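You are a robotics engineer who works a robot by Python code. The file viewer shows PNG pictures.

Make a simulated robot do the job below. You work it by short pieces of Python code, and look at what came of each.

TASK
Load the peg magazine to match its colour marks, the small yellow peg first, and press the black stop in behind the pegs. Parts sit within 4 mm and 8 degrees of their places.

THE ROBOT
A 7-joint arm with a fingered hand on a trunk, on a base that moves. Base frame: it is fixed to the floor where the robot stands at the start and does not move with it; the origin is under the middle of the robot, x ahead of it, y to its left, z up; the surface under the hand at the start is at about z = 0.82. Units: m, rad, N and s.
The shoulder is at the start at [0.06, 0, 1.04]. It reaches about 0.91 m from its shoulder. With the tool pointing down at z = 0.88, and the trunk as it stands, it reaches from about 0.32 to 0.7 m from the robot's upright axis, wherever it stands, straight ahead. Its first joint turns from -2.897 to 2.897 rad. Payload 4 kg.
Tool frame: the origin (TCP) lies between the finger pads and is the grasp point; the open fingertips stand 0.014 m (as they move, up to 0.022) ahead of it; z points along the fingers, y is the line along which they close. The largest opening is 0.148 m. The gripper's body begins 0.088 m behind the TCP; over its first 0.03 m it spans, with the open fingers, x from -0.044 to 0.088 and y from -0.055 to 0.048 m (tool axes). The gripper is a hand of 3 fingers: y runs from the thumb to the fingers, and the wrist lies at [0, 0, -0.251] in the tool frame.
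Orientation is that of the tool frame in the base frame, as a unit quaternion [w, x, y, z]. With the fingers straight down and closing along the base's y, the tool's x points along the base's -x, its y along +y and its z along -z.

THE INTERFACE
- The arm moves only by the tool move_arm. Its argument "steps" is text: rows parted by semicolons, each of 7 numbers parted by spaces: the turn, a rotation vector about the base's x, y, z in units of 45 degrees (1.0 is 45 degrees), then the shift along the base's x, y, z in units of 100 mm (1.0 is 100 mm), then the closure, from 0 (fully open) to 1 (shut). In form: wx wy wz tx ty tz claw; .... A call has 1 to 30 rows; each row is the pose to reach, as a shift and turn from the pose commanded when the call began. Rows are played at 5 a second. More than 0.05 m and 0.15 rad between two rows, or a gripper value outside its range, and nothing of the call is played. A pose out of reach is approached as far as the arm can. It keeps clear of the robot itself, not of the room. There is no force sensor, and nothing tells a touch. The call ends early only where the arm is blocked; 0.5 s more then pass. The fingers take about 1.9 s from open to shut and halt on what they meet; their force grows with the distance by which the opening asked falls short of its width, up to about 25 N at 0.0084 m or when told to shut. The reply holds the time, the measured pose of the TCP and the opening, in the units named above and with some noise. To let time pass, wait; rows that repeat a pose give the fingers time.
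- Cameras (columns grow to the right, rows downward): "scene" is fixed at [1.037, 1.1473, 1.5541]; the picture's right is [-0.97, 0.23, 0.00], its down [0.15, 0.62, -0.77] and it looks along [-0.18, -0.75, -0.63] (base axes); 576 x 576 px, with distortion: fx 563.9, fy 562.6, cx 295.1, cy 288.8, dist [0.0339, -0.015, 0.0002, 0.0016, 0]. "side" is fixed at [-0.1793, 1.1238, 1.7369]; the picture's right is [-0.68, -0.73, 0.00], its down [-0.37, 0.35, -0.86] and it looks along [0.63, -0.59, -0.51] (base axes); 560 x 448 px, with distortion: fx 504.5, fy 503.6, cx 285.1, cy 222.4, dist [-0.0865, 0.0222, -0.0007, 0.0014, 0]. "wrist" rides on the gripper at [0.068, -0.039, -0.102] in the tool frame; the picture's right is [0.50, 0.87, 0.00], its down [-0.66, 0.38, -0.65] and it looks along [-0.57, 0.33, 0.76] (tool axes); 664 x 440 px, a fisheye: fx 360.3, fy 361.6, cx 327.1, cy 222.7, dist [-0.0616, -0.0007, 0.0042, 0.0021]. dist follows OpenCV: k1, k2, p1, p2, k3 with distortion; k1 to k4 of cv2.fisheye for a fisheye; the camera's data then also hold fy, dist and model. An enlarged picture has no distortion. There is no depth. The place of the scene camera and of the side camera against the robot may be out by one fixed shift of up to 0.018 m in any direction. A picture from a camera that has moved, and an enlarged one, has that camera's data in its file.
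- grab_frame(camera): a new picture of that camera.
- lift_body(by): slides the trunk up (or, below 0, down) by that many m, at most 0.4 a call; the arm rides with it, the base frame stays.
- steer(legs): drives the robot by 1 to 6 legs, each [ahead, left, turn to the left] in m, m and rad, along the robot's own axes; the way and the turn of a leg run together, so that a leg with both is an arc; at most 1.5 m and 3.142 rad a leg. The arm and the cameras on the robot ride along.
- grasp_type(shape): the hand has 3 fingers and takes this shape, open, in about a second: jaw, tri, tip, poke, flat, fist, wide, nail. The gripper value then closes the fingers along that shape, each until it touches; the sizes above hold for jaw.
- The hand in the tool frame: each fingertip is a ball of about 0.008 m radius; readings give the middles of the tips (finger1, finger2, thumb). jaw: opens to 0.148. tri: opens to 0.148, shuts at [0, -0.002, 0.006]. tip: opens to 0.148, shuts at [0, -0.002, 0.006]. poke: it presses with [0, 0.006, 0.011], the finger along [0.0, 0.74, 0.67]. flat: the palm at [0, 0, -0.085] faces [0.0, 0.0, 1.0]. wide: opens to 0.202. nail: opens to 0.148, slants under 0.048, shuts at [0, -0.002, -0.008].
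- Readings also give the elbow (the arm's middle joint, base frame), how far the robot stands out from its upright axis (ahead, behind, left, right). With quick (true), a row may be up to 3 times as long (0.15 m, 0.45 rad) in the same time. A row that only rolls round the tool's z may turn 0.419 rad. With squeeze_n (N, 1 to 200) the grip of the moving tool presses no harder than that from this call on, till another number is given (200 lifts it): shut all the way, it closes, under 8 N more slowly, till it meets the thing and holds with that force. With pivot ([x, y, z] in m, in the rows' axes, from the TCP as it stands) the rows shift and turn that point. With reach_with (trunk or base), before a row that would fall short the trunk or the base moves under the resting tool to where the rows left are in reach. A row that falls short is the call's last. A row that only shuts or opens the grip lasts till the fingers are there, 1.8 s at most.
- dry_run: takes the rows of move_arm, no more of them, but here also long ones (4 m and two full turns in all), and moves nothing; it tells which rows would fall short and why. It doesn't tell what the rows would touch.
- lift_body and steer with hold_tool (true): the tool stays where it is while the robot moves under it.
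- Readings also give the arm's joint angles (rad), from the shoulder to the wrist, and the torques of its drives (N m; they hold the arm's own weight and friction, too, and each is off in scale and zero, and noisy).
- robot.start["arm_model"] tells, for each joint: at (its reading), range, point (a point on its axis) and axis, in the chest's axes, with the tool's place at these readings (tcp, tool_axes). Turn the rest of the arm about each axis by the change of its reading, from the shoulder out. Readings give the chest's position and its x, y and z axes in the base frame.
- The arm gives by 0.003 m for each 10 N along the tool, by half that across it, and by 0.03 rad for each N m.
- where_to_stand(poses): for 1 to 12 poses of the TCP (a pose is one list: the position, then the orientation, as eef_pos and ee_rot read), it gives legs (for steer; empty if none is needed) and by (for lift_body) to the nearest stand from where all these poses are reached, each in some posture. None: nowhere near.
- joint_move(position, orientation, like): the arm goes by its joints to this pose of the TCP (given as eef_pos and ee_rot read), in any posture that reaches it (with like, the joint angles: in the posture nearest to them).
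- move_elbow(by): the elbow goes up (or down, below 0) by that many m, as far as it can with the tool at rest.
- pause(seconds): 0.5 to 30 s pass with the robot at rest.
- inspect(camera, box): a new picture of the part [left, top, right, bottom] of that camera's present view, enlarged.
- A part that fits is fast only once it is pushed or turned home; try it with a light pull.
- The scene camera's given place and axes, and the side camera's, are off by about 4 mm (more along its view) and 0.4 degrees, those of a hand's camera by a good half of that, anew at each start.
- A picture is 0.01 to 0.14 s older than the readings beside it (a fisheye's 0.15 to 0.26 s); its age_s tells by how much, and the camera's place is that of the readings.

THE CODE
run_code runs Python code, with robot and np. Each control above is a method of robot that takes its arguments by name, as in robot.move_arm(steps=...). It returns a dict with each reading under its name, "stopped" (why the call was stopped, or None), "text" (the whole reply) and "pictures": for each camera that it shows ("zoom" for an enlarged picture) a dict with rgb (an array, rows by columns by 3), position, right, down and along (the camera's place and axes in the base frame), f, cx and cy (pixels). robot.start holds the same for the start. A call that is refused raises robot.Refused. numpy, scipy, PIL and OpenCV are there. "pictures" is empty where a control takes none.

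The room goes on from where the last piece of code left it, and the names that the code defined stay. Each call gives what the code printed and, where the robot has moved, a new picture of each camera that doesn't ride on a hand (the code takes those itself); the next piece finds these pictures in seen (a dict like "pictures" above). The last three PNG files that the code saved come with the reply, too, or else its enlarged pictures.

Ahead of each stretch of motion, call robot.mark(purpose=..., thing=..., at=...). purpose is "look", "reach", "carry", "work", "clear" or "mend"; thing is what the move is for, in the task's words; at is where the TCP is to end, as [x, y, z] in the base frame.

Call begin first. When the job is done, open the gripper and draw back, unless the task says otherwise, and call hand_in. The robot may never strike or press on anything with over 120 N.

Request:
begin()

```text
The code runs in /workdir/runs/start0.
time_s: 0.0
eef_pos: [0.3941, -0.0255, 1.1126]
ee_rot: [0.0, 0.0, 1.0, -0.001]
grip_width: 0.1481
shape: jaw
fingertips: [[0.0708, 0.0407, 0.0065], [-0.0702, 0.0402, 0.0061], [0.0009, -0.0825, 0.0059]]
joint angles: [-0.045, -0.077, -0.117, 1.803, -0.009, 1.415, -1.641]
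joint torques: [0.22, -6.55, -0.09, -6.42, -0.01, 0.06, -0.01]
elbow: [0.0706, -0.0064, 1.3789]
trunk travel left (down, up): [-0.475, 0.115]
robot x, y, heading: [0.0008, 0.0025, 0.0]
stands out: [0.478, 0.34, 0.32, 0.31]
chest position: [-0.0001, 0.0002, 1.0407]
chest axes: [[1.0, 0.0, 0.0], [0.0, 1.0, -0.0001], [0.0, 0.0001, 1.0]]
at 0 s; pictures: scene, side
```

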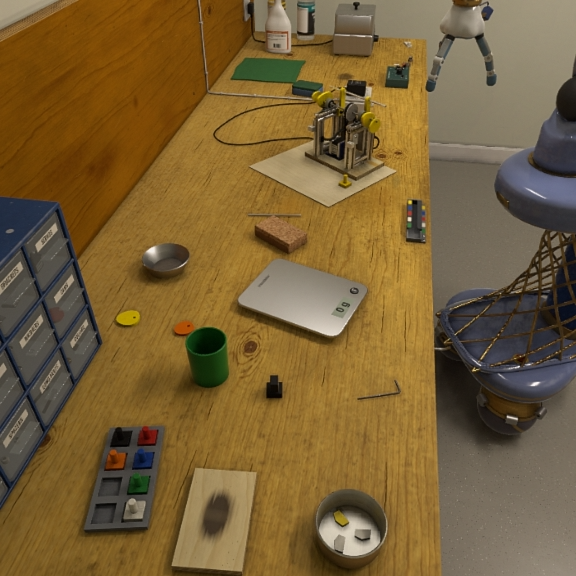

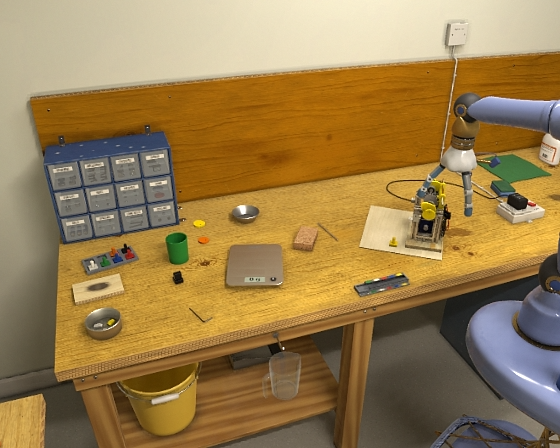

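```python
import numpy as np, cv2
from PIL import Image
print(robot.start.keys())
print({k:v for k,v in robot.start.items() if k not in('pictures','text')})
for k,v in robot.start['pictures'].items():
    print(k,{a:b for a,b in v.items() if a!='rgb'})
def save(name,p):
    Image.fromarray(np.asarray(p['rgb']).astype(np.uint8)).save(name)
r=robot.inspect(camera='scene',box=[380,185,450,255]); z1=r['pictures']['zoom']; save('z1.png',z1); print({a:b for a,b in z1.items() if a!='rgb'}, z1['rgb'].shape)
r=robot.inspect(camera='side',box=[345,250,420,325]); z2=r['pictures']['zoom']; save('z2.png',z2)
r=robot.inspect(camera='scene',box=[70,415,190,535]); z3=r['pictures']['zoom']; save('z3.png',z3)
```

```text
dict_keys(['stopped', 'text', 'time_s', 'eef_pos', 'ee_rot', 'grip_width', 'shape', 'fingertips', 'joint angles', 'joint torques', 'elbow', 'trunk travel left (down, up)', 'robot x, y, heading', 'stands out', 'chest position', 'chest axes', 'pictures', 'arm_model'])
{'stopped': None, 'time_s': 0.0, 'eef_pos': [0.3941, -0.0255, 1.1126], 'ee_rot': [0.0, 0.0, 1.0, -0.001], 'grip_width': 0.1481, 'shape': 'jaw', 'fingertips': [[0.0708, 0.0407, 0.0065], [-0.0702, 0.0402, 0.0061], [0.0009, -0.0825, 0.0059]], 'joint angles': [-0.045, -0.077, -0.117, 1.803, -0.009, 1.415, -1.641], 'joint torques': [0.22, -6.55, -0.09, -6.42, -0.01, 0.06, -0.01], 'elbow': [0.0706, -0.0064, 1.3789], 'trunk travel left (down, up)': [-0.475, 0.115], 'robot x, y, heading': [0.0008, 0.0025, 0.0], 'stands out': [0.478, 0.34, 0.32, 0.31], 'chest position': [-0.0001, 0.0002, 1.0407], 'chest axes': [[1.0, 0.0, 0.0], [0.0, 1.0, -0.0001], [0.0, 0.0001, 1.0]], 'arm_model': {'at': [-0.04538, -0.07645, -0.11659, 1.80275, -0.0089, 1.41476, -1.64009], 'range': [[-2.86234, 2.86234], [-1.46608, 2.05949], [-2.56563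, 2.56563], [0.03491, 2.56563], [-2.86234, 2.86234], [-2.00713, 2.00713], [-3.00197, 3.00197]], 'point': [[0.06, -0.0001, -0.1617], [0.06, -0.0001, 0.0002], [0.0523, -0.0004, 0.1009], [0.0706, -0.0039, 0.3386], [0.1782, -0.0117, 0.3586], [0.395, -0.0268, 0.3244], [0.395, -0.0267, 0.2544]], 'axis': [[0.0, 0.0001, -1.0], [-0.0454, 0.999, 0.0001], [-0.0763, -0.0035, 0.9971], [0.0708, 0.9975, 0.009], [0.9855, -0.0686, -0.1553], [0.0694, 0.9976, 0.0001], [0.0001, 0.0001, -1.0]], 'slides': [False, False, False, False, False, False, False], 'tcp': [0.395, -0.0267, 0.0737], 'tool_axes': [[-1.0, 0.0001, -0.0001], [0.0001, 1.0, 0.0001], [0.0001, 0.0001, -1.0]]}}
scene {'position': array([1.037 , 1.1473, 1.5541]), 'right': array([-0.9728,  0.2316,  0.    ]), 'down': array([ 0.1469,  0.6169, -0.7732]), 'along': array([-0.1791, -0.7522, -0.6342]), 'f': 563.9, 'cx': 295.1, 'cy': 288.8, 'fy': 562.6, 'dist': array([ 0.0339, -0.015 ,  0.0002,  0.0016,  0.    ]), 'model': 'radial', 'age_s': 0.086}
wrist {'position': array([ 0.3278, -0.0654,  1.2151]), 'right': array([-0.5008,  0.8656, -0.    ]), 'down': array([0.6552, 0.379 , 0.6536]), 'along': array([ 0.5657,  0.3273, -0.7569]), 'f': 360.3, 'cx': 327.1, 'cy': 222.7, 'fy': 361.6, 'dist': array([-0.0616, -0.0007,  0.0042,  0.0021]), 'model': 'fisheye', 'age_s': 0.236}
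side {'position': array([-0.1793,  1.1238,  1.7369]), 'right': array([-0.6829, -0.7305,  0.    ]), 'down': array([-0.3707,  0.3466, -0.8617]), 'along': array([ 0.6294, -0.5885, -0.5075]), 'f': 504.5, 'cx': 285.1, 'cy': 222.4, 'fy': 503.6, 'dist': array([-0.0865,  0.0222, -0.0007,  0.0014,  0.    ]), 'model': 'radial', 'age_s': 0.078}
{'position': array([1.037 , 1.1473, 1.5541]), 'right': array([-0.9728,  0.2316,  0.    ]), 'down': array([ 0.1469,  0.6169, -0.7732]), 'along': array([-0.1791, -0.7522, -0.6342]), 'f': 4636.7, 'cx': -694.7, 'cy': 853.5, 'age_s': 0.086} (576, 576, 3)
at 0 s; pictures: z1.png, z2.png, z3.png
```

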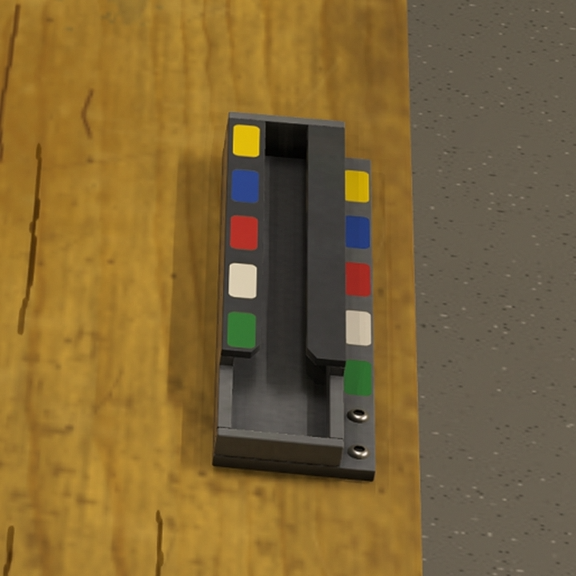

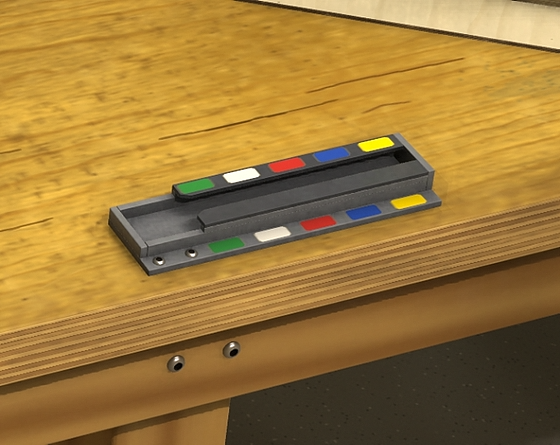

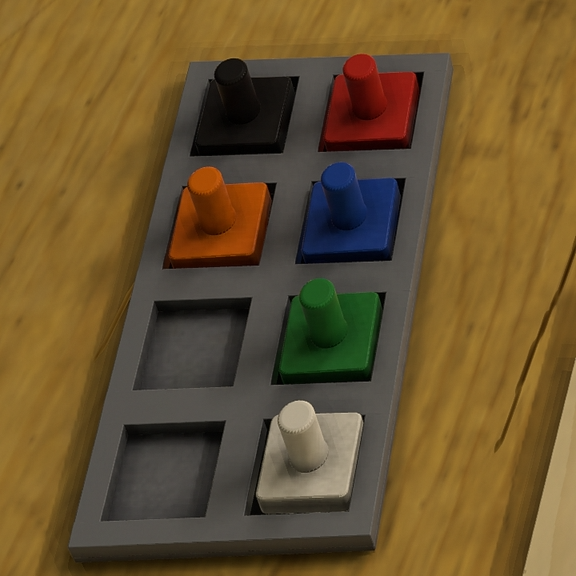

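```python
r=robot.inspect(camera='scene',box=[315,150,375,210]); z4=r['pictures']['zoom']; save('z4.png',z4)
r=robot.inspect(camera='scene',box=[249,361,299,411]); z5=r['pictures']['zoom']; save('z5.png',z5)
r=robot.inspect(camera='side',box=[153,255,203,300]); z6=r['pictures']['zoom']; save('z6.png',z6)
```

```text
at 0 s; pictures: z4.png, z5.png, z6.png
```

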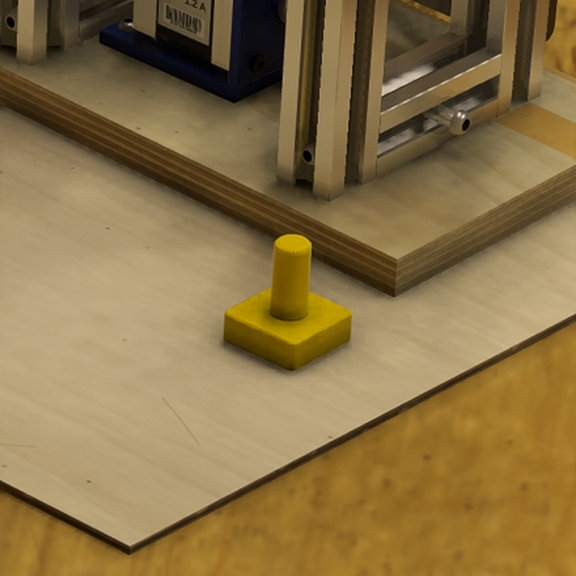

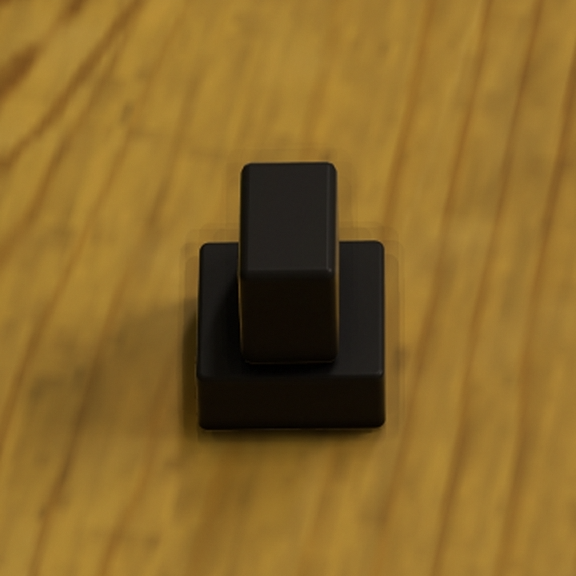

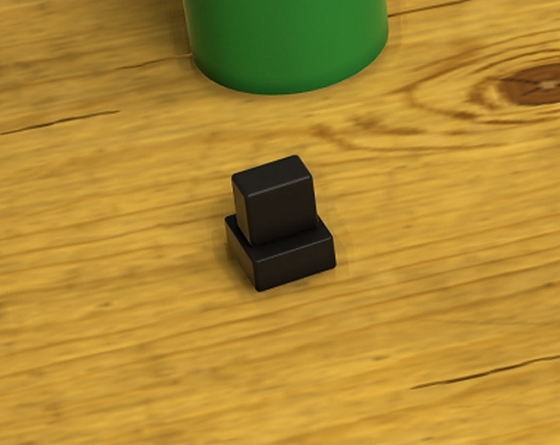

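```python
r=robot.inspect(camera='side',box=[368,220,418,265]); z7=r['pictures']['zoom']; save('z7.png',z7)
r=robot.inspect(camera='side',box=[72,228,147,288]); z8=r['pictures']['zoom']; save('z8.png',z8)
r=robot.grab_frame(camera='wrist'); w0=r['pictures']['wrist']; save('w0.png',w0)
```

```text
at 0 s; pictures: z7.png, z8.png, w0.png
```

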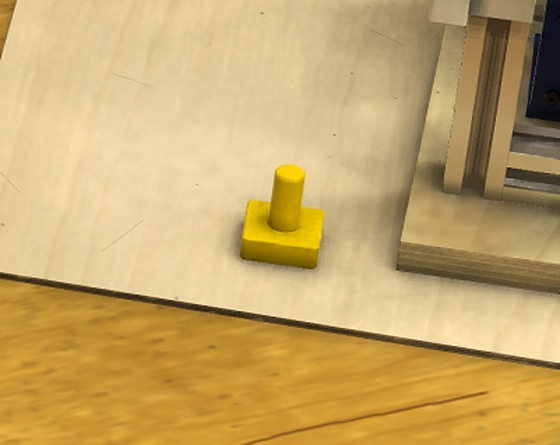

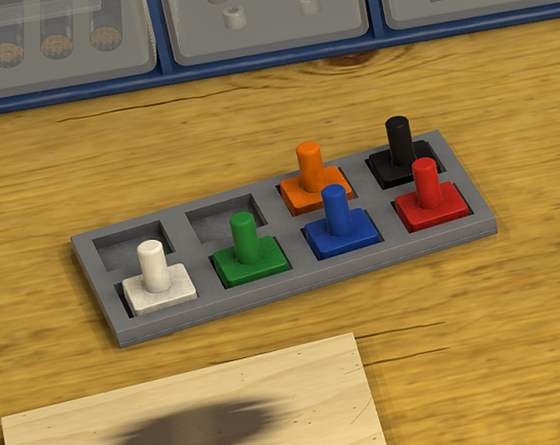

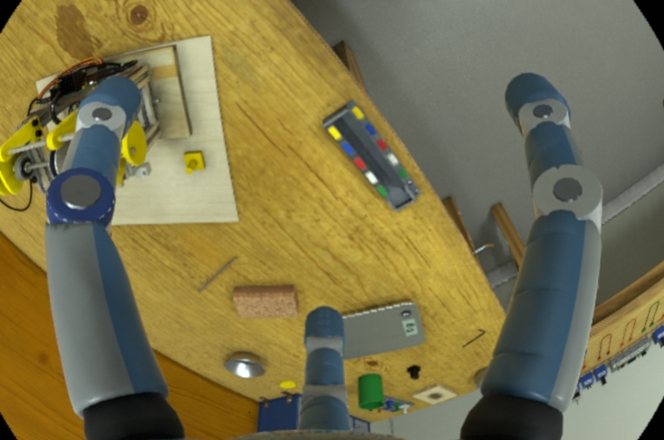

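```python
r=robot.inspect(camera='wrist',box=[310,90,440,220]); w1=r['pictures']['zoom']; save('w1.png',w1); print({a:b for a,b in w1.items() if a!='rgb'}, w1['rgb'].shape)
r=robot.inspect(camera='wrist',box=[160,125,230,195]); w2=r['pictures']['zoom']; save('w2.png',w2); print({a:b for a,b in w2.items() if a!='rgb'}, w2['rgb'].shape)
def ray(p,u,v):
    f=p['f']; fy=p.get('fy',f)
    if 'dist' in p and p['dist'] is not None and np.any(p['dist']):
        K=np.array([[f,0,p['cx']],[0,fy,p['cy']],[0,0,1.]])
        pt=np.array([[[u,v]]],float)
        if p.get('model')=='fisheye': x,y=cv2.fisheye.undistortPoints(pt,K,np.array(p['dist'],float))[0,0]
        else: x,y=cv2.undistortPoints(pt,K,np.array(p['dist'],float))[0,0]
    else:
        x=(u-p['cx'])/f; y=(v-p['cy'])/fy
    d=np.array(p['along'])+x*np.array(p['right'])+y*np.array(p['down'])
    return np.array(p['position'],float),d/np.linalg.norm(d)
def onz(p,u,v,z):
    o,d=ray(p,u,v); return o+d*(z-o[2])/d[2]
def tri(*obs):
    A=np.zeros((3,3));b=np.zeros(3);R=[]
    for p,u,v in obs:
        o,d=ray(p,u,v);M=np.eye(3)-np.outer(d,d);A+=M;b+=M@o;R.append((o,M))
    X=np.linalg.solve(A,b)
    return X.round(4),[round(float(np.linalg.norm(M@(X-o))),4) for o,M in R]
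def proj(p,X):
    X=np.atleast_2d(X)-np.array(p['position'])
    c=np.stack([X@np.array(p['right']),X@np.array(p['down']),X@np.array(p['along'])],1)
    f=p['f']; fy=p.get('fy',f)
    K=np.array([[f,0,p['cx']],[0,fy,p['cy']],[0,0,1.]])
    if 'dist' in p and p['dist'] is not None and np.any(p['dist']):
        if p.get('model')=='fisheye': return cv2.fisheye.projectPoints(c[None],np.zeros(3),np.zeros(3),K,np.array(p['dist'],float))[0][0]
        return cv2.projectPoints(c,np.zeros(3),np.zeros(3),K,np.array(p['dist'],float))[0][:,0]
    return np.stack([f*c[:,0]/c[:,2]+p['cx'],fy*c[:,1]/c[:,2]+p['cy']],1)
np.set_printoptions(precision=4,suppress=True,linewidth=150)
print('marks top')
for n,a,b in [('y',(246,141),(376,145)),('b',(245,186),(331,155)),('r',(243.5,232),(286,165)),('w',(242.5,280),(241,175.5)),('g',(241,329),(195,186))]:
    print(n,tri((z1,*a),(z2,*b)))
print('marks low')
for n,a,b in [('y',(356,186),(408,202)),('b',(356,232),(364,212.5)),('r',(357,279),(318,223)),('w',(357,328),(272,234)),('g',(358,377),(226,245)),('s1',(358,414),(191,253)),('s2',(358,451),(159,260))]:
    print(n,tri((z1,*a),(z2,*b)))
print('yellow top',tri((z4,293,243),(z7,290,172)))
for n,a,b in [('black',(231,70),(397,122)),('red',(360,66),(424,163)),('orange',(204,179),(308,147)),('blue',(338,175),(333,190)),('green',(317,291),(242,218)),('white',(297,414),(150,246))]:
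    print(n,tri((z3,*a),(z8,*b)))
print('stop top',tri((z5,288,217),(z6,272,175)))
```

```text
{'position': array([ 0.3278, -0.0654,  1.2151]), 'right': array([-0.5008,  0.8656, -0.    ]), 'down': array([0.6552, 0.379 , 0.6536]), 'along': array([ 0.5657,  0.3273, -0.7569]), 'f': 1669.9, 'cx': 84.5, 'cy': 676.5, 'age_s': 0.236} (664, 664, 3)
{'position': array([ 0.3278, -0.0654,  1.2151]), 'right': array([-0.5008,  0.8656, -0.    ]), 'down': array([0.6552, 0.379 , 0.6536]), 'along': array([ 0.5657,  0.3273, -0.7569]), 'f': 2477.0, 'cx': 1327.8, 'cy': 809.4, 'age_s': 0.236} (664, 664, 3)
marks top
y (array([0.4811, 0.0349, 0.8346]), [0.0024, 0.0024])
b (array([0.4915, 0.0592, 0.8349]), [0.0023, 0.0023])
r (array([0.5018, 0.0831, 0.835 ]), [0.0022, 0.0022])
w (array([0.5118, 0.1069, 0.8348]), [0.002, 0.002])
g (array([0.5221, 0.1308, 0.8349]), [0.002, 0.002])
marks low
y (array([0.4499, 0.0488, 0.8228]), [0.0024, 0.0024])
b (array([0.4599, 0.0721, 0.8225]), [0.0021, 0.0021])
r (array([0.4702, 0.0965, 0.8228]), [0.002, 0.002])
w (array([0.4805, 0.1204, 0.8226]), [0.0018, 0.0018])
g (array([0.4905, 0.1443, 0.8227]), [0.0018, 0.0018])
s1 (array([0.4982, 0.1621, 0.8229]), [0.0018, 0.0018])
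s2 (array([0.5053, 0.1783, 0.8228]), [0.0014, 0.0014])
yellow top (array([ 0.6042, -0.104 ,  0.8512]), [0.0029, 0.0029])
black (array([1.175 , 0.573 , 0.8482]), [0.001, 0.001])
red (array([1.1355, 0.5808, 0.8487]), [0.0013, 0.0013])
orange (array([1.1829, 0.6121, 0.8484]), [0.0012, 0.0012])
blue (array([1.1433, 0.6201, 0.8486]), [0.0013, 0.0013])
green (array([1.1504, 0.6589, 0.8485]), [0.0014, 0.0014])
white (array([1.1566, 0.6975, 0.8489]), [0.0015, 0.0015])
stop top (array([0.9263, 0.5315, 0.8477]), [0.0005, 0.0005])
at 0 s; pictures: w1.png, w2.png
```

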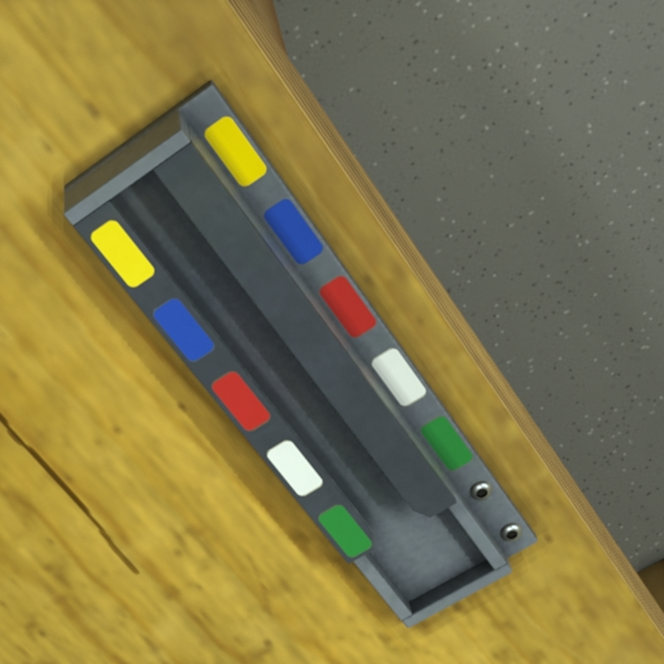

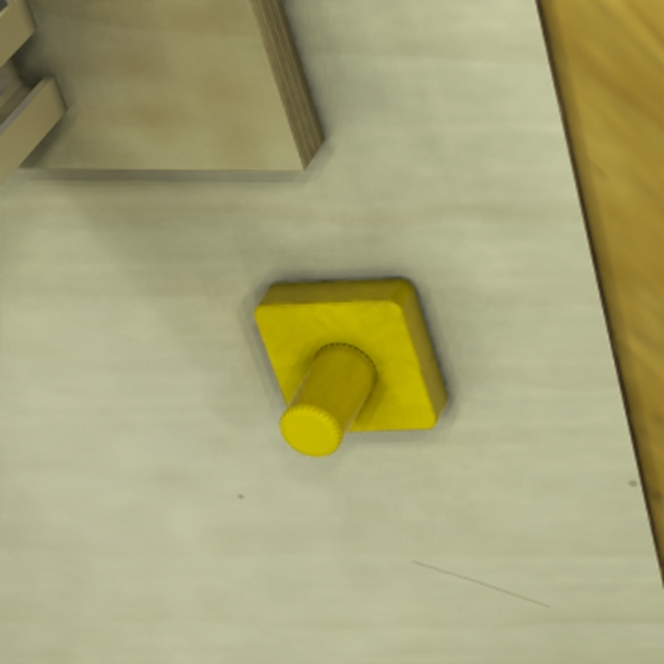

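```python
obs={
'ty':[(z1,246,141),(z2,376,145),(w1,122.5,254)],
'tb':[(z1,245,186),(z2,331,155),(w1,183.5,330)],
'tr':[(z1,243.5,232),(z2,286,165),(w1,241,401.5)],
'tw':[(z1,242.5,280),(z2,241,175.5),(w1,294.5,468)],
'tg':[(z1,241,329),(z2,195,186),(w1,345,531)],
'ly':[(z1,356,186),(z2,408,202),(w1,235.5,151)],
'lb':[(z1,356,232),(z2,364,212.5),(w1,293.5,231.5)],
'lr':[(z1,357,279),(z2,318,223),(w1,348,306.5)],
'lw':[(z1,357,328),(z2,272,234),(w1,398.5,377)],
'lg':[(z1,358,377),(z2,226,245),(w1,446.5,443)],
'yp':[(z4,293,243),(z7,290,172),(w2,310,431)]}
for k,o in obs.items():
    X,_=tri(o[0],o[1]); print(k,X,onz(*o[2],X[2]), onz(*o[2],X[2])-X)
print('yellow base corners (scene)', [onz(z4,*q,0.83) for q in [(223,313),(293,343),(353,313)]])
print('yellow base corners (side)', [onz(z7,*q,0.83) for q in [(246,200),(324,209),(321,248),(241,238)]])
print('yellow base corners (wrist)', [onz(w2,*q,0.83) for q in [(254,304),(397,300),(436,429)]])
print(tri((z4,293,343),(z7,246,200)),tri((z4,353,313),(z7,241,238)))
```

```text
ty [0.4811 0.0349 0.8346] [0.4881 0.0382 0.8346] [0.007  0.0033 0.    ]
tb [0.4915 0.0592 0.8349] [0.4982 0.0624 0.8349] [0.0067 0.0032 0.    ]
tr [0.5018 0.0831 0.835 ] [0.5084 0.0867 0.835 ] [0.0066 0.0036 0.    ]
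tw [0.5118 0.1069 0.8348] [0.5187 0.111  0.8348] [0.0069 0.0041 0.    ]
tg [0.5221 0.1308 0.8349] [0.5289 0.1352 0.8349] [0.0068 0.0044 0.    ]
ly [0.4499 0.0488 0.8228] [0.4559 0.0513 0.8228] [0.006  0.0025 0.    ]
lb [0.4599 0.0721 0.8225] [0.4663 0.0757 0.8225] [0.0064 0.0036 0.    ]
lr [0.4702 0.0965 0.8228] [0.4764 0.0999 0.8228] [0.0062 0.0034 0.    ]
lw [0.4805 0.1204 0.8226] [0.4868 0.1241 0.8226] [0.0063 0.0037 0.    ]
lg [0.4905 0.1443 0.8227] [0.4969 0.1483 0.8227] [0.0064 0.004  0.    ]
yp [ 0.6042 -0.104   0.8512] [ 0.613  -0.102   0.8512] [0.0088 0.002  0.    ]
yellow base corners (scene) [array([ 0.6206, -0.1138,  0.83  ]), array([ 0.6069, -0.0935,  0.83  ]), array([ 0.586 , -0.1056,  0.83  ])]
yellow base corners (side) [array([ 0.6198, -0.1029,  0.83  ]), array([ 0.5983, -0.1176,  0.83  ]), array([ 0.5845, -0.0969,  0.83  ]), array([ 0.6065, -0.0824,  0.83  ])]
yellow base corners (wrist) [array([ 0.6086, -0.1196,  0.83  ]), array([ 0.5953, -0.0982,  0.83  ]), array([ 0.6177, -0.0845,  0.83  ])]
(array([ 0.6102, -0.0871,  0.8376]), [0.0034, 0.0034]) (array([ 0.5973, -0.0697,  0.8453]), [0.0047, 0.0047])
at 0 s; pictures: none, as the robot has not moved
```

```python
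r=robot.inspect(camera='scene',box=[316,0,576,260]); a1=r['pictures']['zoom']; save('a1.png',a1)
r=robot.inspect(camera='scene',box=[376,250,576,450]); a2=r['pictures']['zoom']; save('a2.png',a2)
r=robot.inspect(camera='side',box=[60,248,400,448]); a3=r['pictures']['zoom']; save('a3.png',a3)
```

```text
at 0 s; pictures: a1.png, a2.png, a3.png
```

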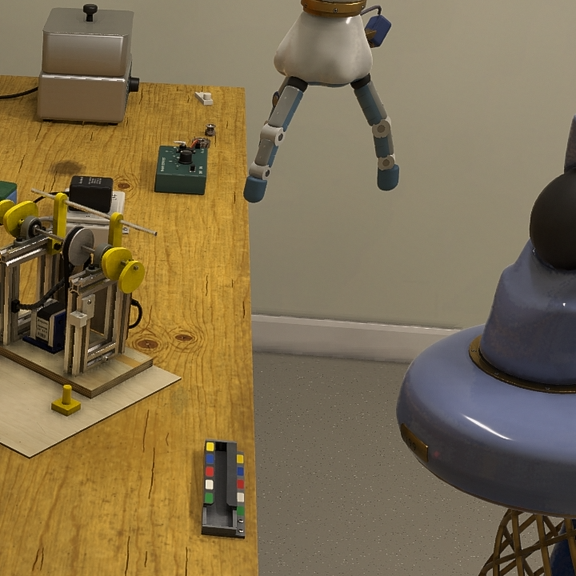

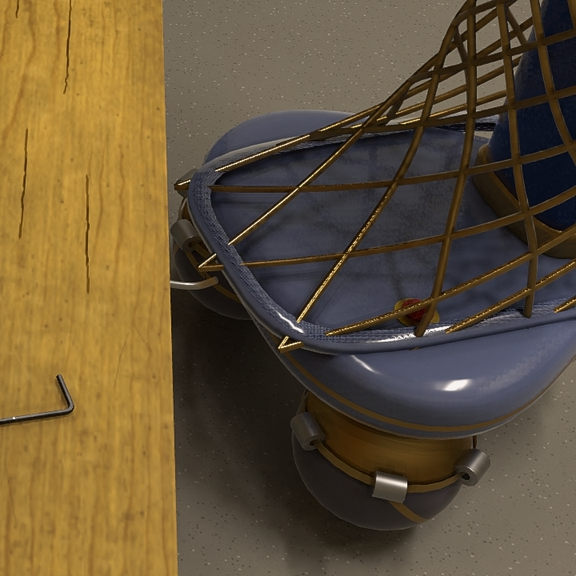

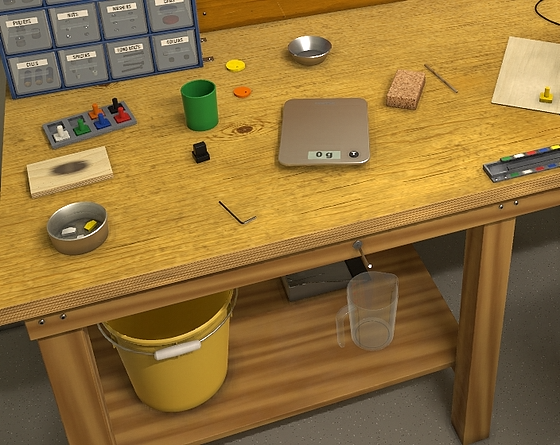

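```python
r=robot.inspect(camera='scene',box=[410,0,510,100]); a4=r['pictures']['zoom']; save('a4.png',a4)
r=robot.inspect(camera='side',box=[360,130,520,270]); a5=r['pictures']['zoom']; save('a5.png',a5)
r=robot.inspect(camera='scene',box=[285,75,405,195]); a6=r['pictures']['zoom']; save('a6.png',a6)
```

```text
at 0 s; pictures: a4.png, a5.png, a6.png
```

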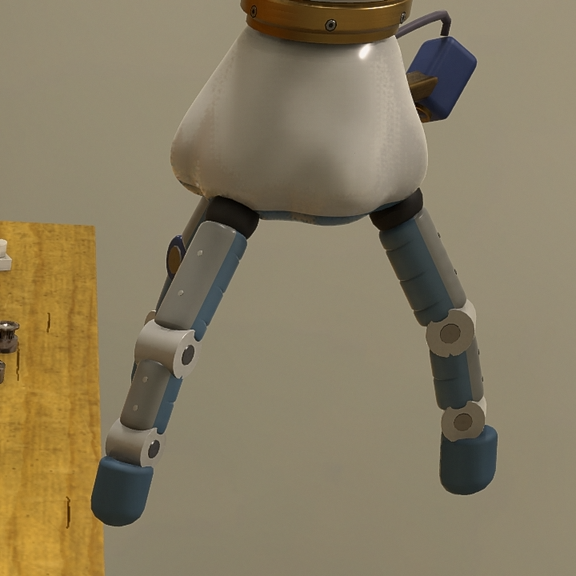

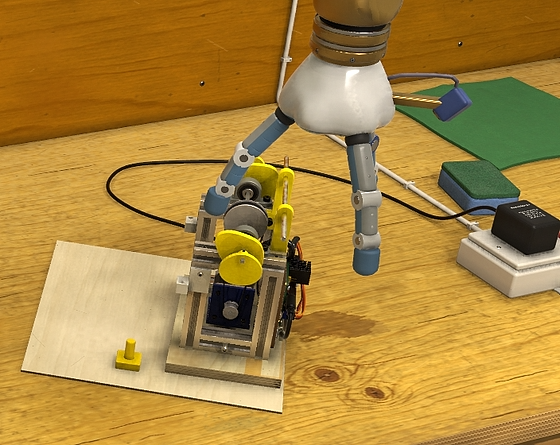

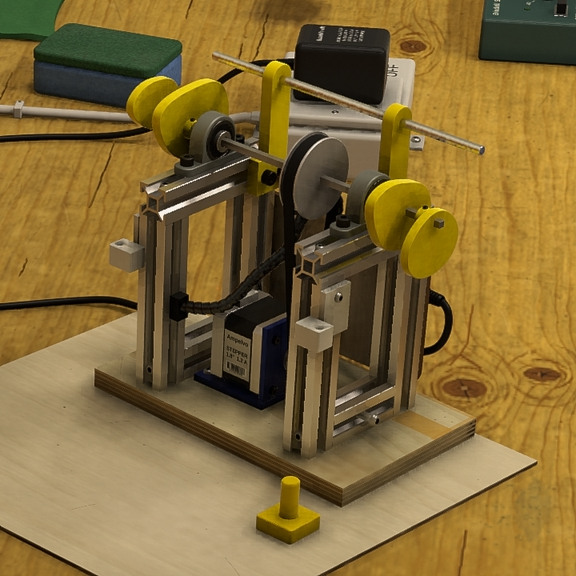

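```python
S0=robot.start['pictures']['scene']; D0=robot.start['pictures']['side']
U=np.array([0.920,-0.392,0]);V=np.array([0.392,0.920,0])
def uv(X): X=np.array(X); return np.array([X@U,X@V,X[2]]).round(3)
print('bracket near',tri((a6,315,327),(a5,182,281)))
print('bracket far',tri((a6,126,249),(a5,190,221)))
print('cam disc',tri((a6,440,223),(a5,243,267)))
print('board corner',tri((a6,342,488),(a5,166,362)))
print('board corner2',tri((a6,475,420),(a5,281,377)))
print('post top',tri((a6,308,255),(a5,199,247)))
print('rod end',tri((a6,482,150),(a5,284,222)))
print('finger1/2', tri((a4,121,503),(a5,218,202)), tri((a4,468,470),(a5,366,262)))
print('edge', [uv(onz(S0,*q,0.82)) for q in [(427,45),(431,200),(436,400),(441,570)]])
print('edge side', [uv(onz(D0,*q,0.82)) for q in [(56,373),(31,98),(58,245),(400,296)]])
def onu(p,a,b,u0):
    o,d=ray(p,a,b); t=(u0-o@U)/(d@U); return o+t*d
for u0 in (0.38,0.41,0.44):
    print(u0,'leg top',uv(onu(a3,483,226,u0)),uv(onu(a3,515,220,u0)),'leg low',uv(onu(a3,466,438,u0)),'shelf',uv(onu(a3,452,368,u0+0.03)),'left leg',uv(onu(a3,40,340,u0)),'hook',uv(onu(a3,358,246,u0)))
print('hook tip',tri((a3,370,266),(a2,216,282)), uv(tri((a3,370,266),(a2,216,282))[0]))
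from scipy.spatial.transform import Rotation as Rot
def quat_yaw(psi):
    # tool down; tool y along (-sin psi, cos psi)
    R=Rot.from_euler('z',psi)*Rot.from_quat([0,1,0,0]); q=R.as_quat(); return [float(q[3]),float(q[0]),float(q[1]),float(q[2])]
q=quat_yaw(-0.4)
for P in ([[1.14,0.583,0.845]],[[1.162,0.70,0.845]],[[1.162,0.70,0.845],[0.524,0.17,0.845]],[[0.931,0.534,0.845]]):
    r=robot.where_to_stand(poses=[p+q for p in P]); print(r['text'])
```

```text
bracket near (array([ 0.5806, -0.1485,  0.917 ]), [0.0029, 0.0029])
bracket far (array([ 0.6539, -0.2695,  0.9167]), [0.0036, 0.0036])
cam disc (array([ 0.5137, -0.1478,  0.9655]), [0.0062, 0.0062])
board corner (array([ 0.5686, -0.1203,  0.834 ]), [0.0027, 0.0027])
board corner2 (array([ 0.4689, -0.1813,  0.8346]), [0.0016, 0.0016])
post top (array([ 0.5798, -0.1704,  0.9489]), [0.0023, 0.0023])
rod end (array([ 0.4896, -0.1672,  1.0068]), [0.0046, 0.0046])
finger1/2 (array([0.4619, 0.0105, 1.1072]), [0.0005, 0.0005]) (array([0.3185, 0.0126, 1.1077]), [0.0015, 0.0015])
edge [array([ 0.377, -1.142,  0.82 ]), array([0.376, 0.172, 0.82 ]), array([0.377, 0.826, 0.82 ]), array([0.378, 1.104, 0.82 ])]
edge side [array([0.371, 1.198, 0.82 ]), array([2.912, 1.435, 0.82 ]), array([0.978, 1.206, 0.82 ]), array([0.351, 0.263, 0.82 ])]
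0.38 leg top [0.38 0.39 0.73] [0.38  0.323 0.724] leg low [0.38  0.384 0.105] shelf [0.41  0.416 0.316] left leg [0.38  1.156 0.731] hook [0.38  0.632 0.759]
0.41 leg top [0.41  0.372 0.699] [0.41  0.303 0.693] leg low [0.41  0.366 0.055] shelf [0.44  0.399 0.274] left leg [0.41  1.161 0.701] hook [0.41  0.622 0.729]
0.44 leg top [0.44  0.355 0.668] [0.44  0.284 0.662] leg low [0.44  0.348 0.005] shelf [0.47  0.383 0.232] left leg [0.44  1.167 0.67 ] hook [0.44  0.612 0.699]
hook tip (array([0.5537, 0.4453, 0.7507]), [0.0006, 0.0006]) [0.335 0.627 0.751]
legs: [[0.525, 0.75, 0.0]]
by: 0.1
legs: [[0.525, 0.75, 0.0]]
by: 0.1
legs: [[0.525, 0.75, 0.0]]
by: 0.1
legs: [[0.375, 0.45, 0.0]]
by: 0.1
at 0 s; pictures: scene, side
```

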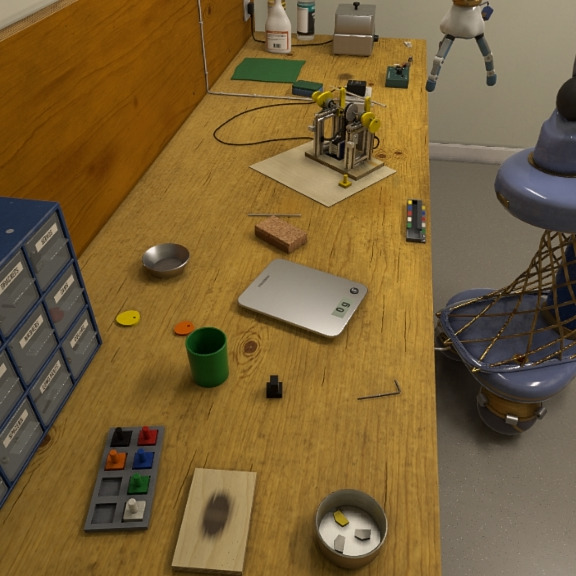

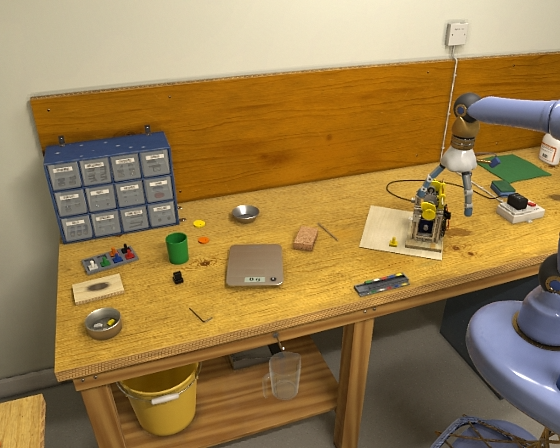

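```python
r=robot.inspect(camera='side',box=[400,248,560,448]); b1=r['pictures']['zoom']; save('b1.png',b1)
r=robot.inspect(camera='side',box=[0,318,160,448]); b2=r['pictures']['zoom']; save('b2.png',b2)
r=robot.inspect(camera='wrist',box=[400,150,620,370]); b3=r['pictures']['zoom']; save('b3.png',b3)
for z in (0.25,0.3,0.35):
    print(z,[onz(a2,*q,z).round(3) for q in [(178,185),(200,268),(283,347),(415,312)]])
for z in (0.08,0.1):
    print('wheels',z,[onz(a2,*q,z).round(3) for q in [(375,450),(245,245)]])
for z in (0.82,0.7,0.6,0.45):
    print('table2',z,[uv(onz(D0,*q,z)) for q in [(42,394),(0,402),(47,448)]])
for z in (0.75,0.8,0.85):
    print('disc',z,[onz(S0,*q,z).round(3) for q in [(494,185),(503,198)]],[onz(D0,*q,z).round(3) for q in [(467,335),(473,360)]])
```

```text
0.25 [array([ 0.226, -0.152,  0.25 ]), array([ 0.261, -0.016,  0.25 ]), array([0.225, 0.116, 0.25 ]), array([0.06 , 0.102, 0.25 ])]
0.3 [array([ 0.257, -0.102,  0.3  ]), array([0.29 , 0.029, 0.3  ]), array([0.257, 0.156, 0.3  ]), array([0.097, 0.142, 0.3  ])]
0.35 [array([ 0.288, -0.052,  0.35 ]), array([0.32 , 0.074, 0.35 ]), array([0.288, 0.195, 0.35 ]), array([0.135, 0.182, 0.35 ])]
wheels 0.08 [array([0.091, 0.15 , 0.08 ]), array([ 0.084, -0.193,  0.08 ])]
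wheels 0.1 [array([0.104, 0.164, 0.1  ]), array([ 0.097, -0.175,  0.1  ])]
table2 0.82 [array([0.313, 1.228, 0.82 ]), array([0.318, 1.321, 0.82 ]), array([0.157, 1.213, 0.82 ])]
table2 0.7 [array([0.433, 1.263, 0.7  ]), array([0.439, 1.368, 0.7  ]), array([0.257, 1.246, 0.7  ])]
table2 0.6 [array([0.533, 1.292, 0.6  ]), array([0.54 , 1.407, 0.6  ]), array([0.34 , 1.273, 0.6  ])]
table2 0.45 [array([0.684, 1.335, 0.45 ]), array([0.691, 1.466, 0.45 ]), array([0.465, 1.314, 0.45 ])]
disc 0.75 [array([ 0.144, -0.133,  0.75 ]), array([ 0.156, -0.061,  0.75 ])] [array([0.236, 0.033, 0.75 ]), array([0.174, 0.109, 0.75 ])]
disc 0.8 [array([ 0.199, -0.054,  0.8  ]), array([0.211, 0.014, 0.8  ])] [array([0.215, 0.089, 0.8  ]), array([0.156, 0.16 , 0.8  ])]
disc 0.85 [array([0.255, 0.026, 0.85 ]), array([0.266, 0.09 , 0.85 ])] [array([0.194, 0.144, 0.85 ]), array([0.138, 0.211, 0.85 ])]
at 0 s; pictures: b1.png, b2.png, b3.png
```

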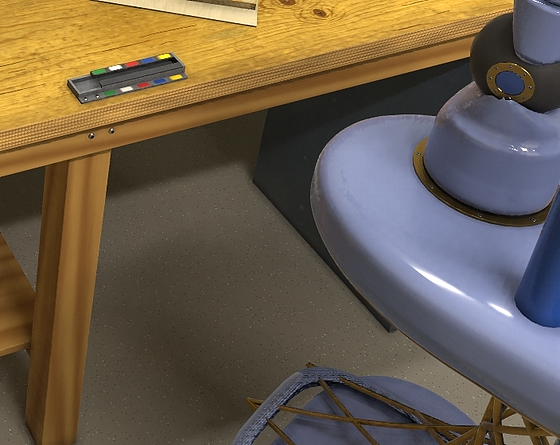

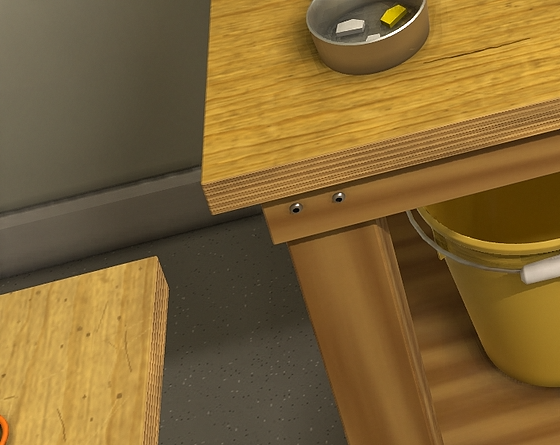

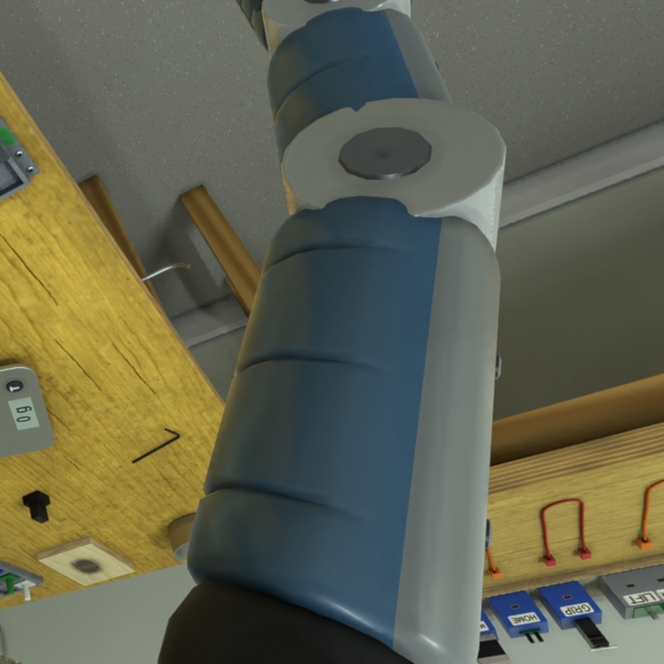

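```python
for i in range(5):
    r=robot.grab_frame(camera='wrist'); p=r['pictures']['wrist']
    print({k:r[k] for k in r if k in('eef_pos','ee_rot','time_s')},p['position'],p['along'],p['right'])
print(r.keys()); print(r['text'])
r=robot.inspect(camera='wrist',box=[372,160,428,216]); c1=r['pictures']['zoom']; save('c1.png',c1)
r=robot.inspect(camera='scene',box=[400,217,432,249]); c2=r['pictures']['zoom']; save('c2.png',c2)
r=robot.inspect(camera='side',box=[352,274,382,298]); c3=r['pictures']['zoom']; save('c3.png',c3)
```

```text
{} [ 0.3278 -0.0654  1.2151] [ 0.5657  0.3273 -0.7569] [-0.5008  0.8656 -0.    ]
{} [ 0.3278 -0.0654  1.2151] [ 0.5657  0.3273 -0.7569] [-0.5008  0.8656 -0.    ]
{} [ 0.3278 -0.0654  1.2151] [ 0.5657  0.3273 -0.7569] [-0.5008  0.8656 -0.    ]
{} [ 0.3278 -0.0654  1.2151] [ 0.5657  0.3273 -0.7569] [-0.5008  0.8656 -0.    ]
{} [ 0.3278 -0.0654  1.2151] [ 0.5657  0.3273 -0.7569] [-0.5008  0.8656 -0.    ]
dict_keys(['stopped', 'text', 'taken', 'pictures'])
taken
at 0 s; pictures: c1.png, c2.png, c3.png
```

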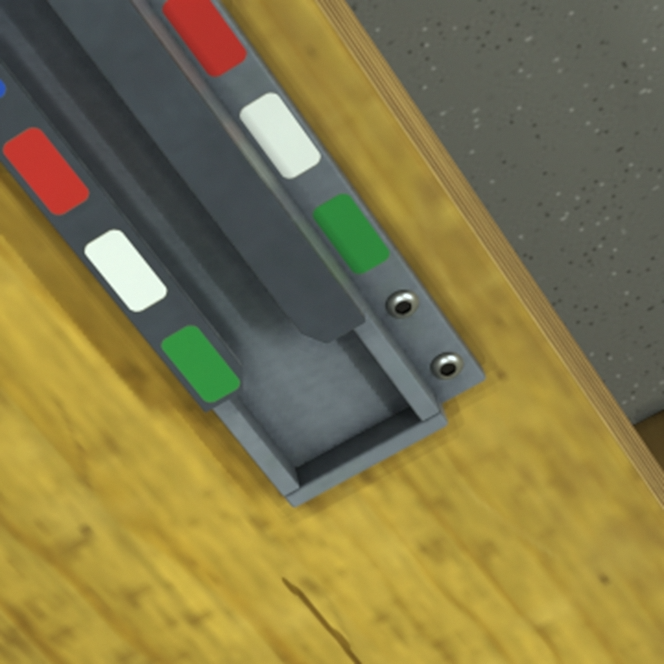

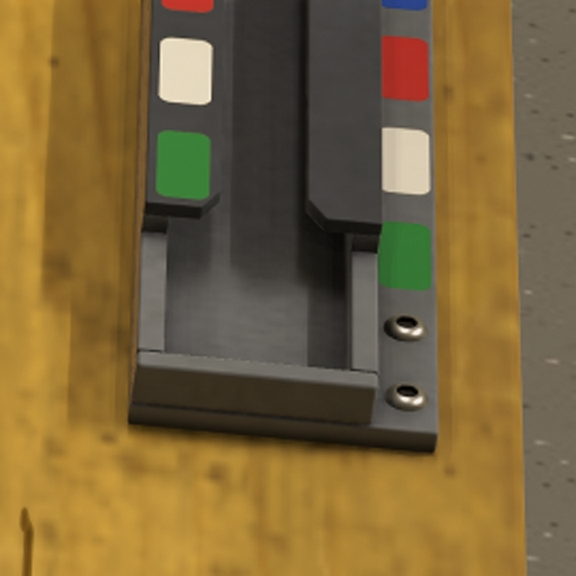

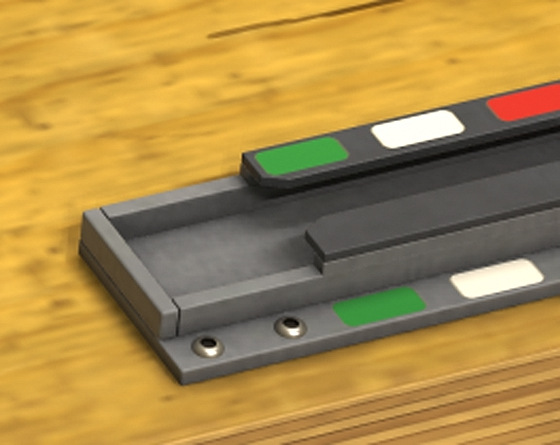

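```python
from scipy.optimize import least_squares
for p in (z1,z3,z4,z5,c2,a1,a2,a4,a6,S0): p['cam']='scene'
for p in (z2,z6,z7,z8,c3,a3,a5,D0): p['cam']='side'
for p in (w0,w1,w2,c1,b3): p['cam']='wrist'
obs.update({
'pk_far_rear':[(c2,165,352),(c3,106,218),(c1,299,486)],
'pk_near_rear':[(c2,352,369),(c3,172,298),(c1,424,420)],
'out_far_rear':[(c2,137,362),(c3,82,213),(c1,294,506)],
'out_near_rear':[(c2,376,385),(c3,162,315),(c1,446,423)],
'lip_far':[(c2,146,204),(c3,243,152),(c1,207,411)],
'lip_near':[(c2,381,223),(c3,324,253),(c1,363,325)],
'lip_near_ch':[(c2,326,219),(c3,306,231),(c1,326,343)],
'plate_top':[(c2,436,432),(c3,183,372),(c1,484,376)],
'plate_bot':[(c2,435,450),(c3,183,384)],
'black':[(z3,231,70),(z8,397,122)],'red':[(z3,360,66),(z8,424,163)],'orange':[(z3,204,179),(z8,308,147)],'blue':[(z3,338,175),(z8,333,190)],'green':[(z3,317,291),(z8,242,218)],'white':[(z3,297,414),(z8,150,246)],
'stop':[(z5,288,217),(z6,272,175),(b3,41,511)],
'board':[(a6,342,488),(a5,166,362)],
'yb1':[(z4,293,343),(z7,240,237),(w2,437,430)],
})
del obs['yb1']; obs['stop']=obs['stop'][:2]
cams=['scene','side','wrist']
names=list(obs)
def cray(p,u,v,C):
    o,d=ray(p,u,v); c=C[p['cam']]; return o+c[:3], Rot.from_rotvec(c[3:]).apply(d)
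def unpack(x):
    sh=x[:3]; C={'scene':np.r_[sh+x[3:6],x[6:9]],'side':np.r_[sh+x[9:12],x[12:15]],'wrist':x[15:21]}
    return C,x[21:].reshape(-1,3)
def res(x):
    C,P=unpack(x); out=[x[:3]/0.008,x[3:6]/0.003,x[6:9]/0.004,x[9:12]/0.003,x[12:15]/0.004,x[15:18]/0.0015,x[18:21]/0.0025]
    for n,X in zip(names,P):
        for p,u,v in obs[n]:
            o,d=cray(p,u,v,C); e=(X-o)-d*((X-o)@d); out.append(e/0.0003)
    g=lambda n:P[names.index(n)]
    out.append([(g(n)[2]-g('blue')[2])/0.0003 for n in('black','red','orange','green','white')])
    out.append([(g(n)[2]-g('tr')[2])/0.0002 for n in('ty','tb','tw','tg')])
    return np.concatenate(out)
x0=np.r_[np.zeros(21),np.concatenate([tri(*obs[n])[0] for n in names])]
sol=least_squares(res,x0); CC,P=unpack(sol.x); PT=dict(zip(names,P)); print(sol.cost,CC)
ax=(PT['tg']-PT['ty'])+(PT['lg']-PT['ly']); ax[2]=0; ax/=np.linalg.norm(ax); print('axis',np.degrees(np.arctan2(ax[1],ax[0])))
an=np.array([ax[1],-ax[0],0]); O=(PT['pk_far_rear']+PT['pk_near_rear'])/2
for n in names: print(n,PT[n],np.round([1000*(PT[n]-O)@an,1000*(PT[n]-O)@ax,1000*PT[n][2]],1))
def conz(p,u,v,z):
    o,d=cray(p,u,v,CC); return o+d*(z-o[2])/d[2]
def ctri(*ob):
    A=np.zeros((3,3));b=np.zeros(3);R=[]
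    for p,u,v in ob:
        o,d=cray(p,u,v,CC);M=np.eye(3)-np.outer(d,d);A+=M;b+=M@o;R.append((o,M))
    X=np.linalg.solve(A,b)
    return X.round(4),[round(float(np.linalg.norm(M@(X-o))),4) for o,M in R]
```

```text
13.046364064151401 {'scene': array([-0.0002, -0.002 ,  0.0052,  0.0031, -0.0015,  0.0016]), 'side': array([ 0.0009,  0.0028,  0.0064, -0.0032,  0.0017,  0.0038]), 'wrist': array([-0.    , -0.    , -0.0002, -0.0003, -0.0006, -0.0001])}
axis 67.05238329468791
ty [0.4859 0.0365 0.8399] [  12.1 -145.3  839.9]
tb [0.4961 0.0606 0.8399] [  12.1 -119.2  839.9]
tr [0.5063 0.0845 0.8399] [ 12.2 -93.2 839.9]
tw [0.5163 0.1084 0.8399] [ 12.1 -67.3 839.9]
tg [0.5265 0.1323 0.8399] [ 12.1 -41.3 839.9]
ly [0.4545 0.0497 0.8276] [ -22.  -145.4  827.6]
lb [0.4646 0.0735 0.8276] [ -22.  -119.5  827.6]
lr [0.4748 0.0976 0.8277] [-22.  -93.4 827.7]
lw [0.485  0.1216 0.8275] [-21.9 -67.3 827.5]
lg [0.495  0.1454 0.8276] [-22.  -41.5 827.6]
yp [ 0.609  -0.1016  0.8567] [ 179.3 -224.5  856.7]
pk_far_rear [0.5439 0.1698 0.834 ] [ 13.6   0.1 834. ]
pk_near_rear [0.5189 0.1802 0.8341] [-13.6  -0.1 834.1]
out_far_rear [0.5486 0.1718 0.834 ] [ 17.1   3.7 834. ]
out_near_rear [0.5173 0.1848 0.8338] [-16.8   3.5 833.8]
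lip_far [0.5351 0.1399 0.8394] [ 17.1 -30.9 839.4]
lip_near [0.504  0.1531 0.8396] [-16.7 -30.9 839.6]
lip_near_ch [0.5111 0.1499 0.8392] [ -8.9 -31.1 839.2]
plate_top [0.5084 0.1884 0.8267] [-26.4   3.3 826.7]
plate_bot [0.5082 0.1885 0.8238] [-26.6   3.3 823.8]
black [1.1758 0.5777 0.8555] [436.5 622.  855.5]
red [1.1367 0.5852 0.8556] [397.4 613.6 855.6]
orange [1.1836 0.6165 0.8555] [428.5 660.8 855.5]
blue [1.1443 0.6243 0.8555] [389.2 652.7 855.5]
green [1.1512 0.663  0.8554] [380.4 691.  855.4]
white [1.1574 0.7013 0.8555] [371.3 728.7 855.5]
stop [0.9286 0.5349 0.8541] [225.5 486.3 854.1]
board [ 0.5735 -0.118   0.8395] [ 153.1 -253.4  839.5]
at 0 s; pictures: none, as the robot has not moved
```

```python
def edges(P):
    P=np.array(P)
    return [(round(1000*np.linalg.norm(P[(i+1)%len(P)]-P[i]),1),round(np.degrees(np.arctan2(*(P[(i+1)%len(P)]-P[i])[1::-1])),1)) for i in range(len(P))]
print('stop corners',ctri((z5,197,375),(z6,224,218)),ctri((z5,385,372),(z6,254,262)),ctri((z5,384,240),(z6,334,237)))
print('stop bottom',ctri((z5,385,428),(z6,258,291)))
print('fin',ctri((z5,240,272),(z6,231,177)),ctri((z5,336,272),(z6,247,196)),ctri((z5,336,163),(z6,312,175)),ctri((z5,241,164),(z6,296,155)))
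zb=0.835
print('stop',edges([conz(z5,*q,zb) for q in [(199,243),(384,240),(385,372),(196,375)]]))
print('white',edges([conz(z3,*q,zb) for q in [(273,415),(365,411),(351,497),(256,500)]]))
print('green',edges([conz(z3,*q,zb) for q in [(293,293),(382,292),(369,372),(278,373)]]))
print('blue',edges([conz(z3,*q,zb) for q in [(314,181),(400,178),(389,250),(301,252)]]))
print('red',edges([conz(z3,*q,zb) for q in [(335,73),(418,72),(408,139),(323,140)]]))
print('yellow stem foot',ctri((z4,289,310),(z7,284,222),(w2,341,374)))
print('yellow',edges([conz(w2,*q,0.836) for q in [(254,304),(397,300),(436,429)]]))
print('yellow corner top/bot',ctri((z4,293,343),(z7,246,200)), ctri((z4,353,313),(z7,240,237),(w2,397,300)),ctri((z4,350,341),(z7,240,259),(w2,411,278)))
r=robot.inspect(camera='scene',box=[125,422,171,468]); d1=r['pictures']['zoom']; d1['cam']='scene'; save('d1.png',d1)
r=robot.inspect(camera='scene',box=[110,470,164,524]); d2=r['pictures']['zoom']; d2['cam']='scene'; save('d2.png',d2)
```

```text
stop corners (array([0.9443, 0.5444, 0.8344]), [0.0003, 0.0003]) (array([0.9181, 0.5502, 0.835 ]), [0.0001, 0.0001]) (array([0.9129, 0.5253, 0.8344]), [0.0001, 0.0001])
stop bottom (array([0.9184, 0.5503, 0.8234]), [0.0003, 0.0003])
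fin (array([0.9372, 0.5437, 0.8537]), [0.0005, 0.0005]) (array([0.9241, 0.5466, 0.8544]), [0.0001, 0.0001]) (array([0.9199, 0.5264, 0.8544]), [0.0003, 0.0003]) (array([0.9331, 0.5235, 0.8538]), [0.0001, 0.0001])
stop [(np.float64(27.0), np.float64(167.9)), (np.float64(24.7), np.float64(78.0)), (np.float64(27.0), np.float64(-12.2)), (np.float64(24.7), np.float64(-102.0))]
white [(np.float64(26.2), np.float64(169.4)), (np.float64(26.1), np.float64(79.7)), (np.float64(26.5), np.float64(-11.4)), (np.float64(25.7), np.float64(-100.8))]
green [(np.float64(26.5), np.float64(167.4)), (np.float64(26.2), np.float64(79.7)), (np.float64(26.5), np.float64(-12.6)), (np.float64(26.2), np.float64(-100.1))]
blue [(np.float64(26.5), np.float64(169.0)), (np.float64(25.4), np.float64(80.2)), (np.float64(26.5), np.float64(-11.8)), (np.float64(25.0), np.float64(-99.9))]
red [(np.float64(26.6), np.float64(167.5)), (np.float64(25.4), np.float64(80.4)), (np.float64(26.6), np.float64(-12.5)), (np.float64(25.4), np.float64(-99.7))]
yellow stem foot (array([ 0.6092, -0.1018,  0.8368]), [0.0004, 0.0004, 0.0008])
yellow [(np.float64(24.8), np.float64(121.8)), (np.float64(25.9), np.float64(31.4)), (np.float64(35.7), np.float64(-104.6))]
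yellow corner top/bot (array([ 0.615 , -0.0843,  0.8433]), [0.006, 0.006]) (array([ 0.6004, -0.0903,  0.8365]), [0.0068, 0.0148, 0.0111]) (array([ 0.6003, -0.0905,  0.828 ]), [0.0065, 0.014, 0.0105])
at 0 s; pictures: d1.png, d2.png
```

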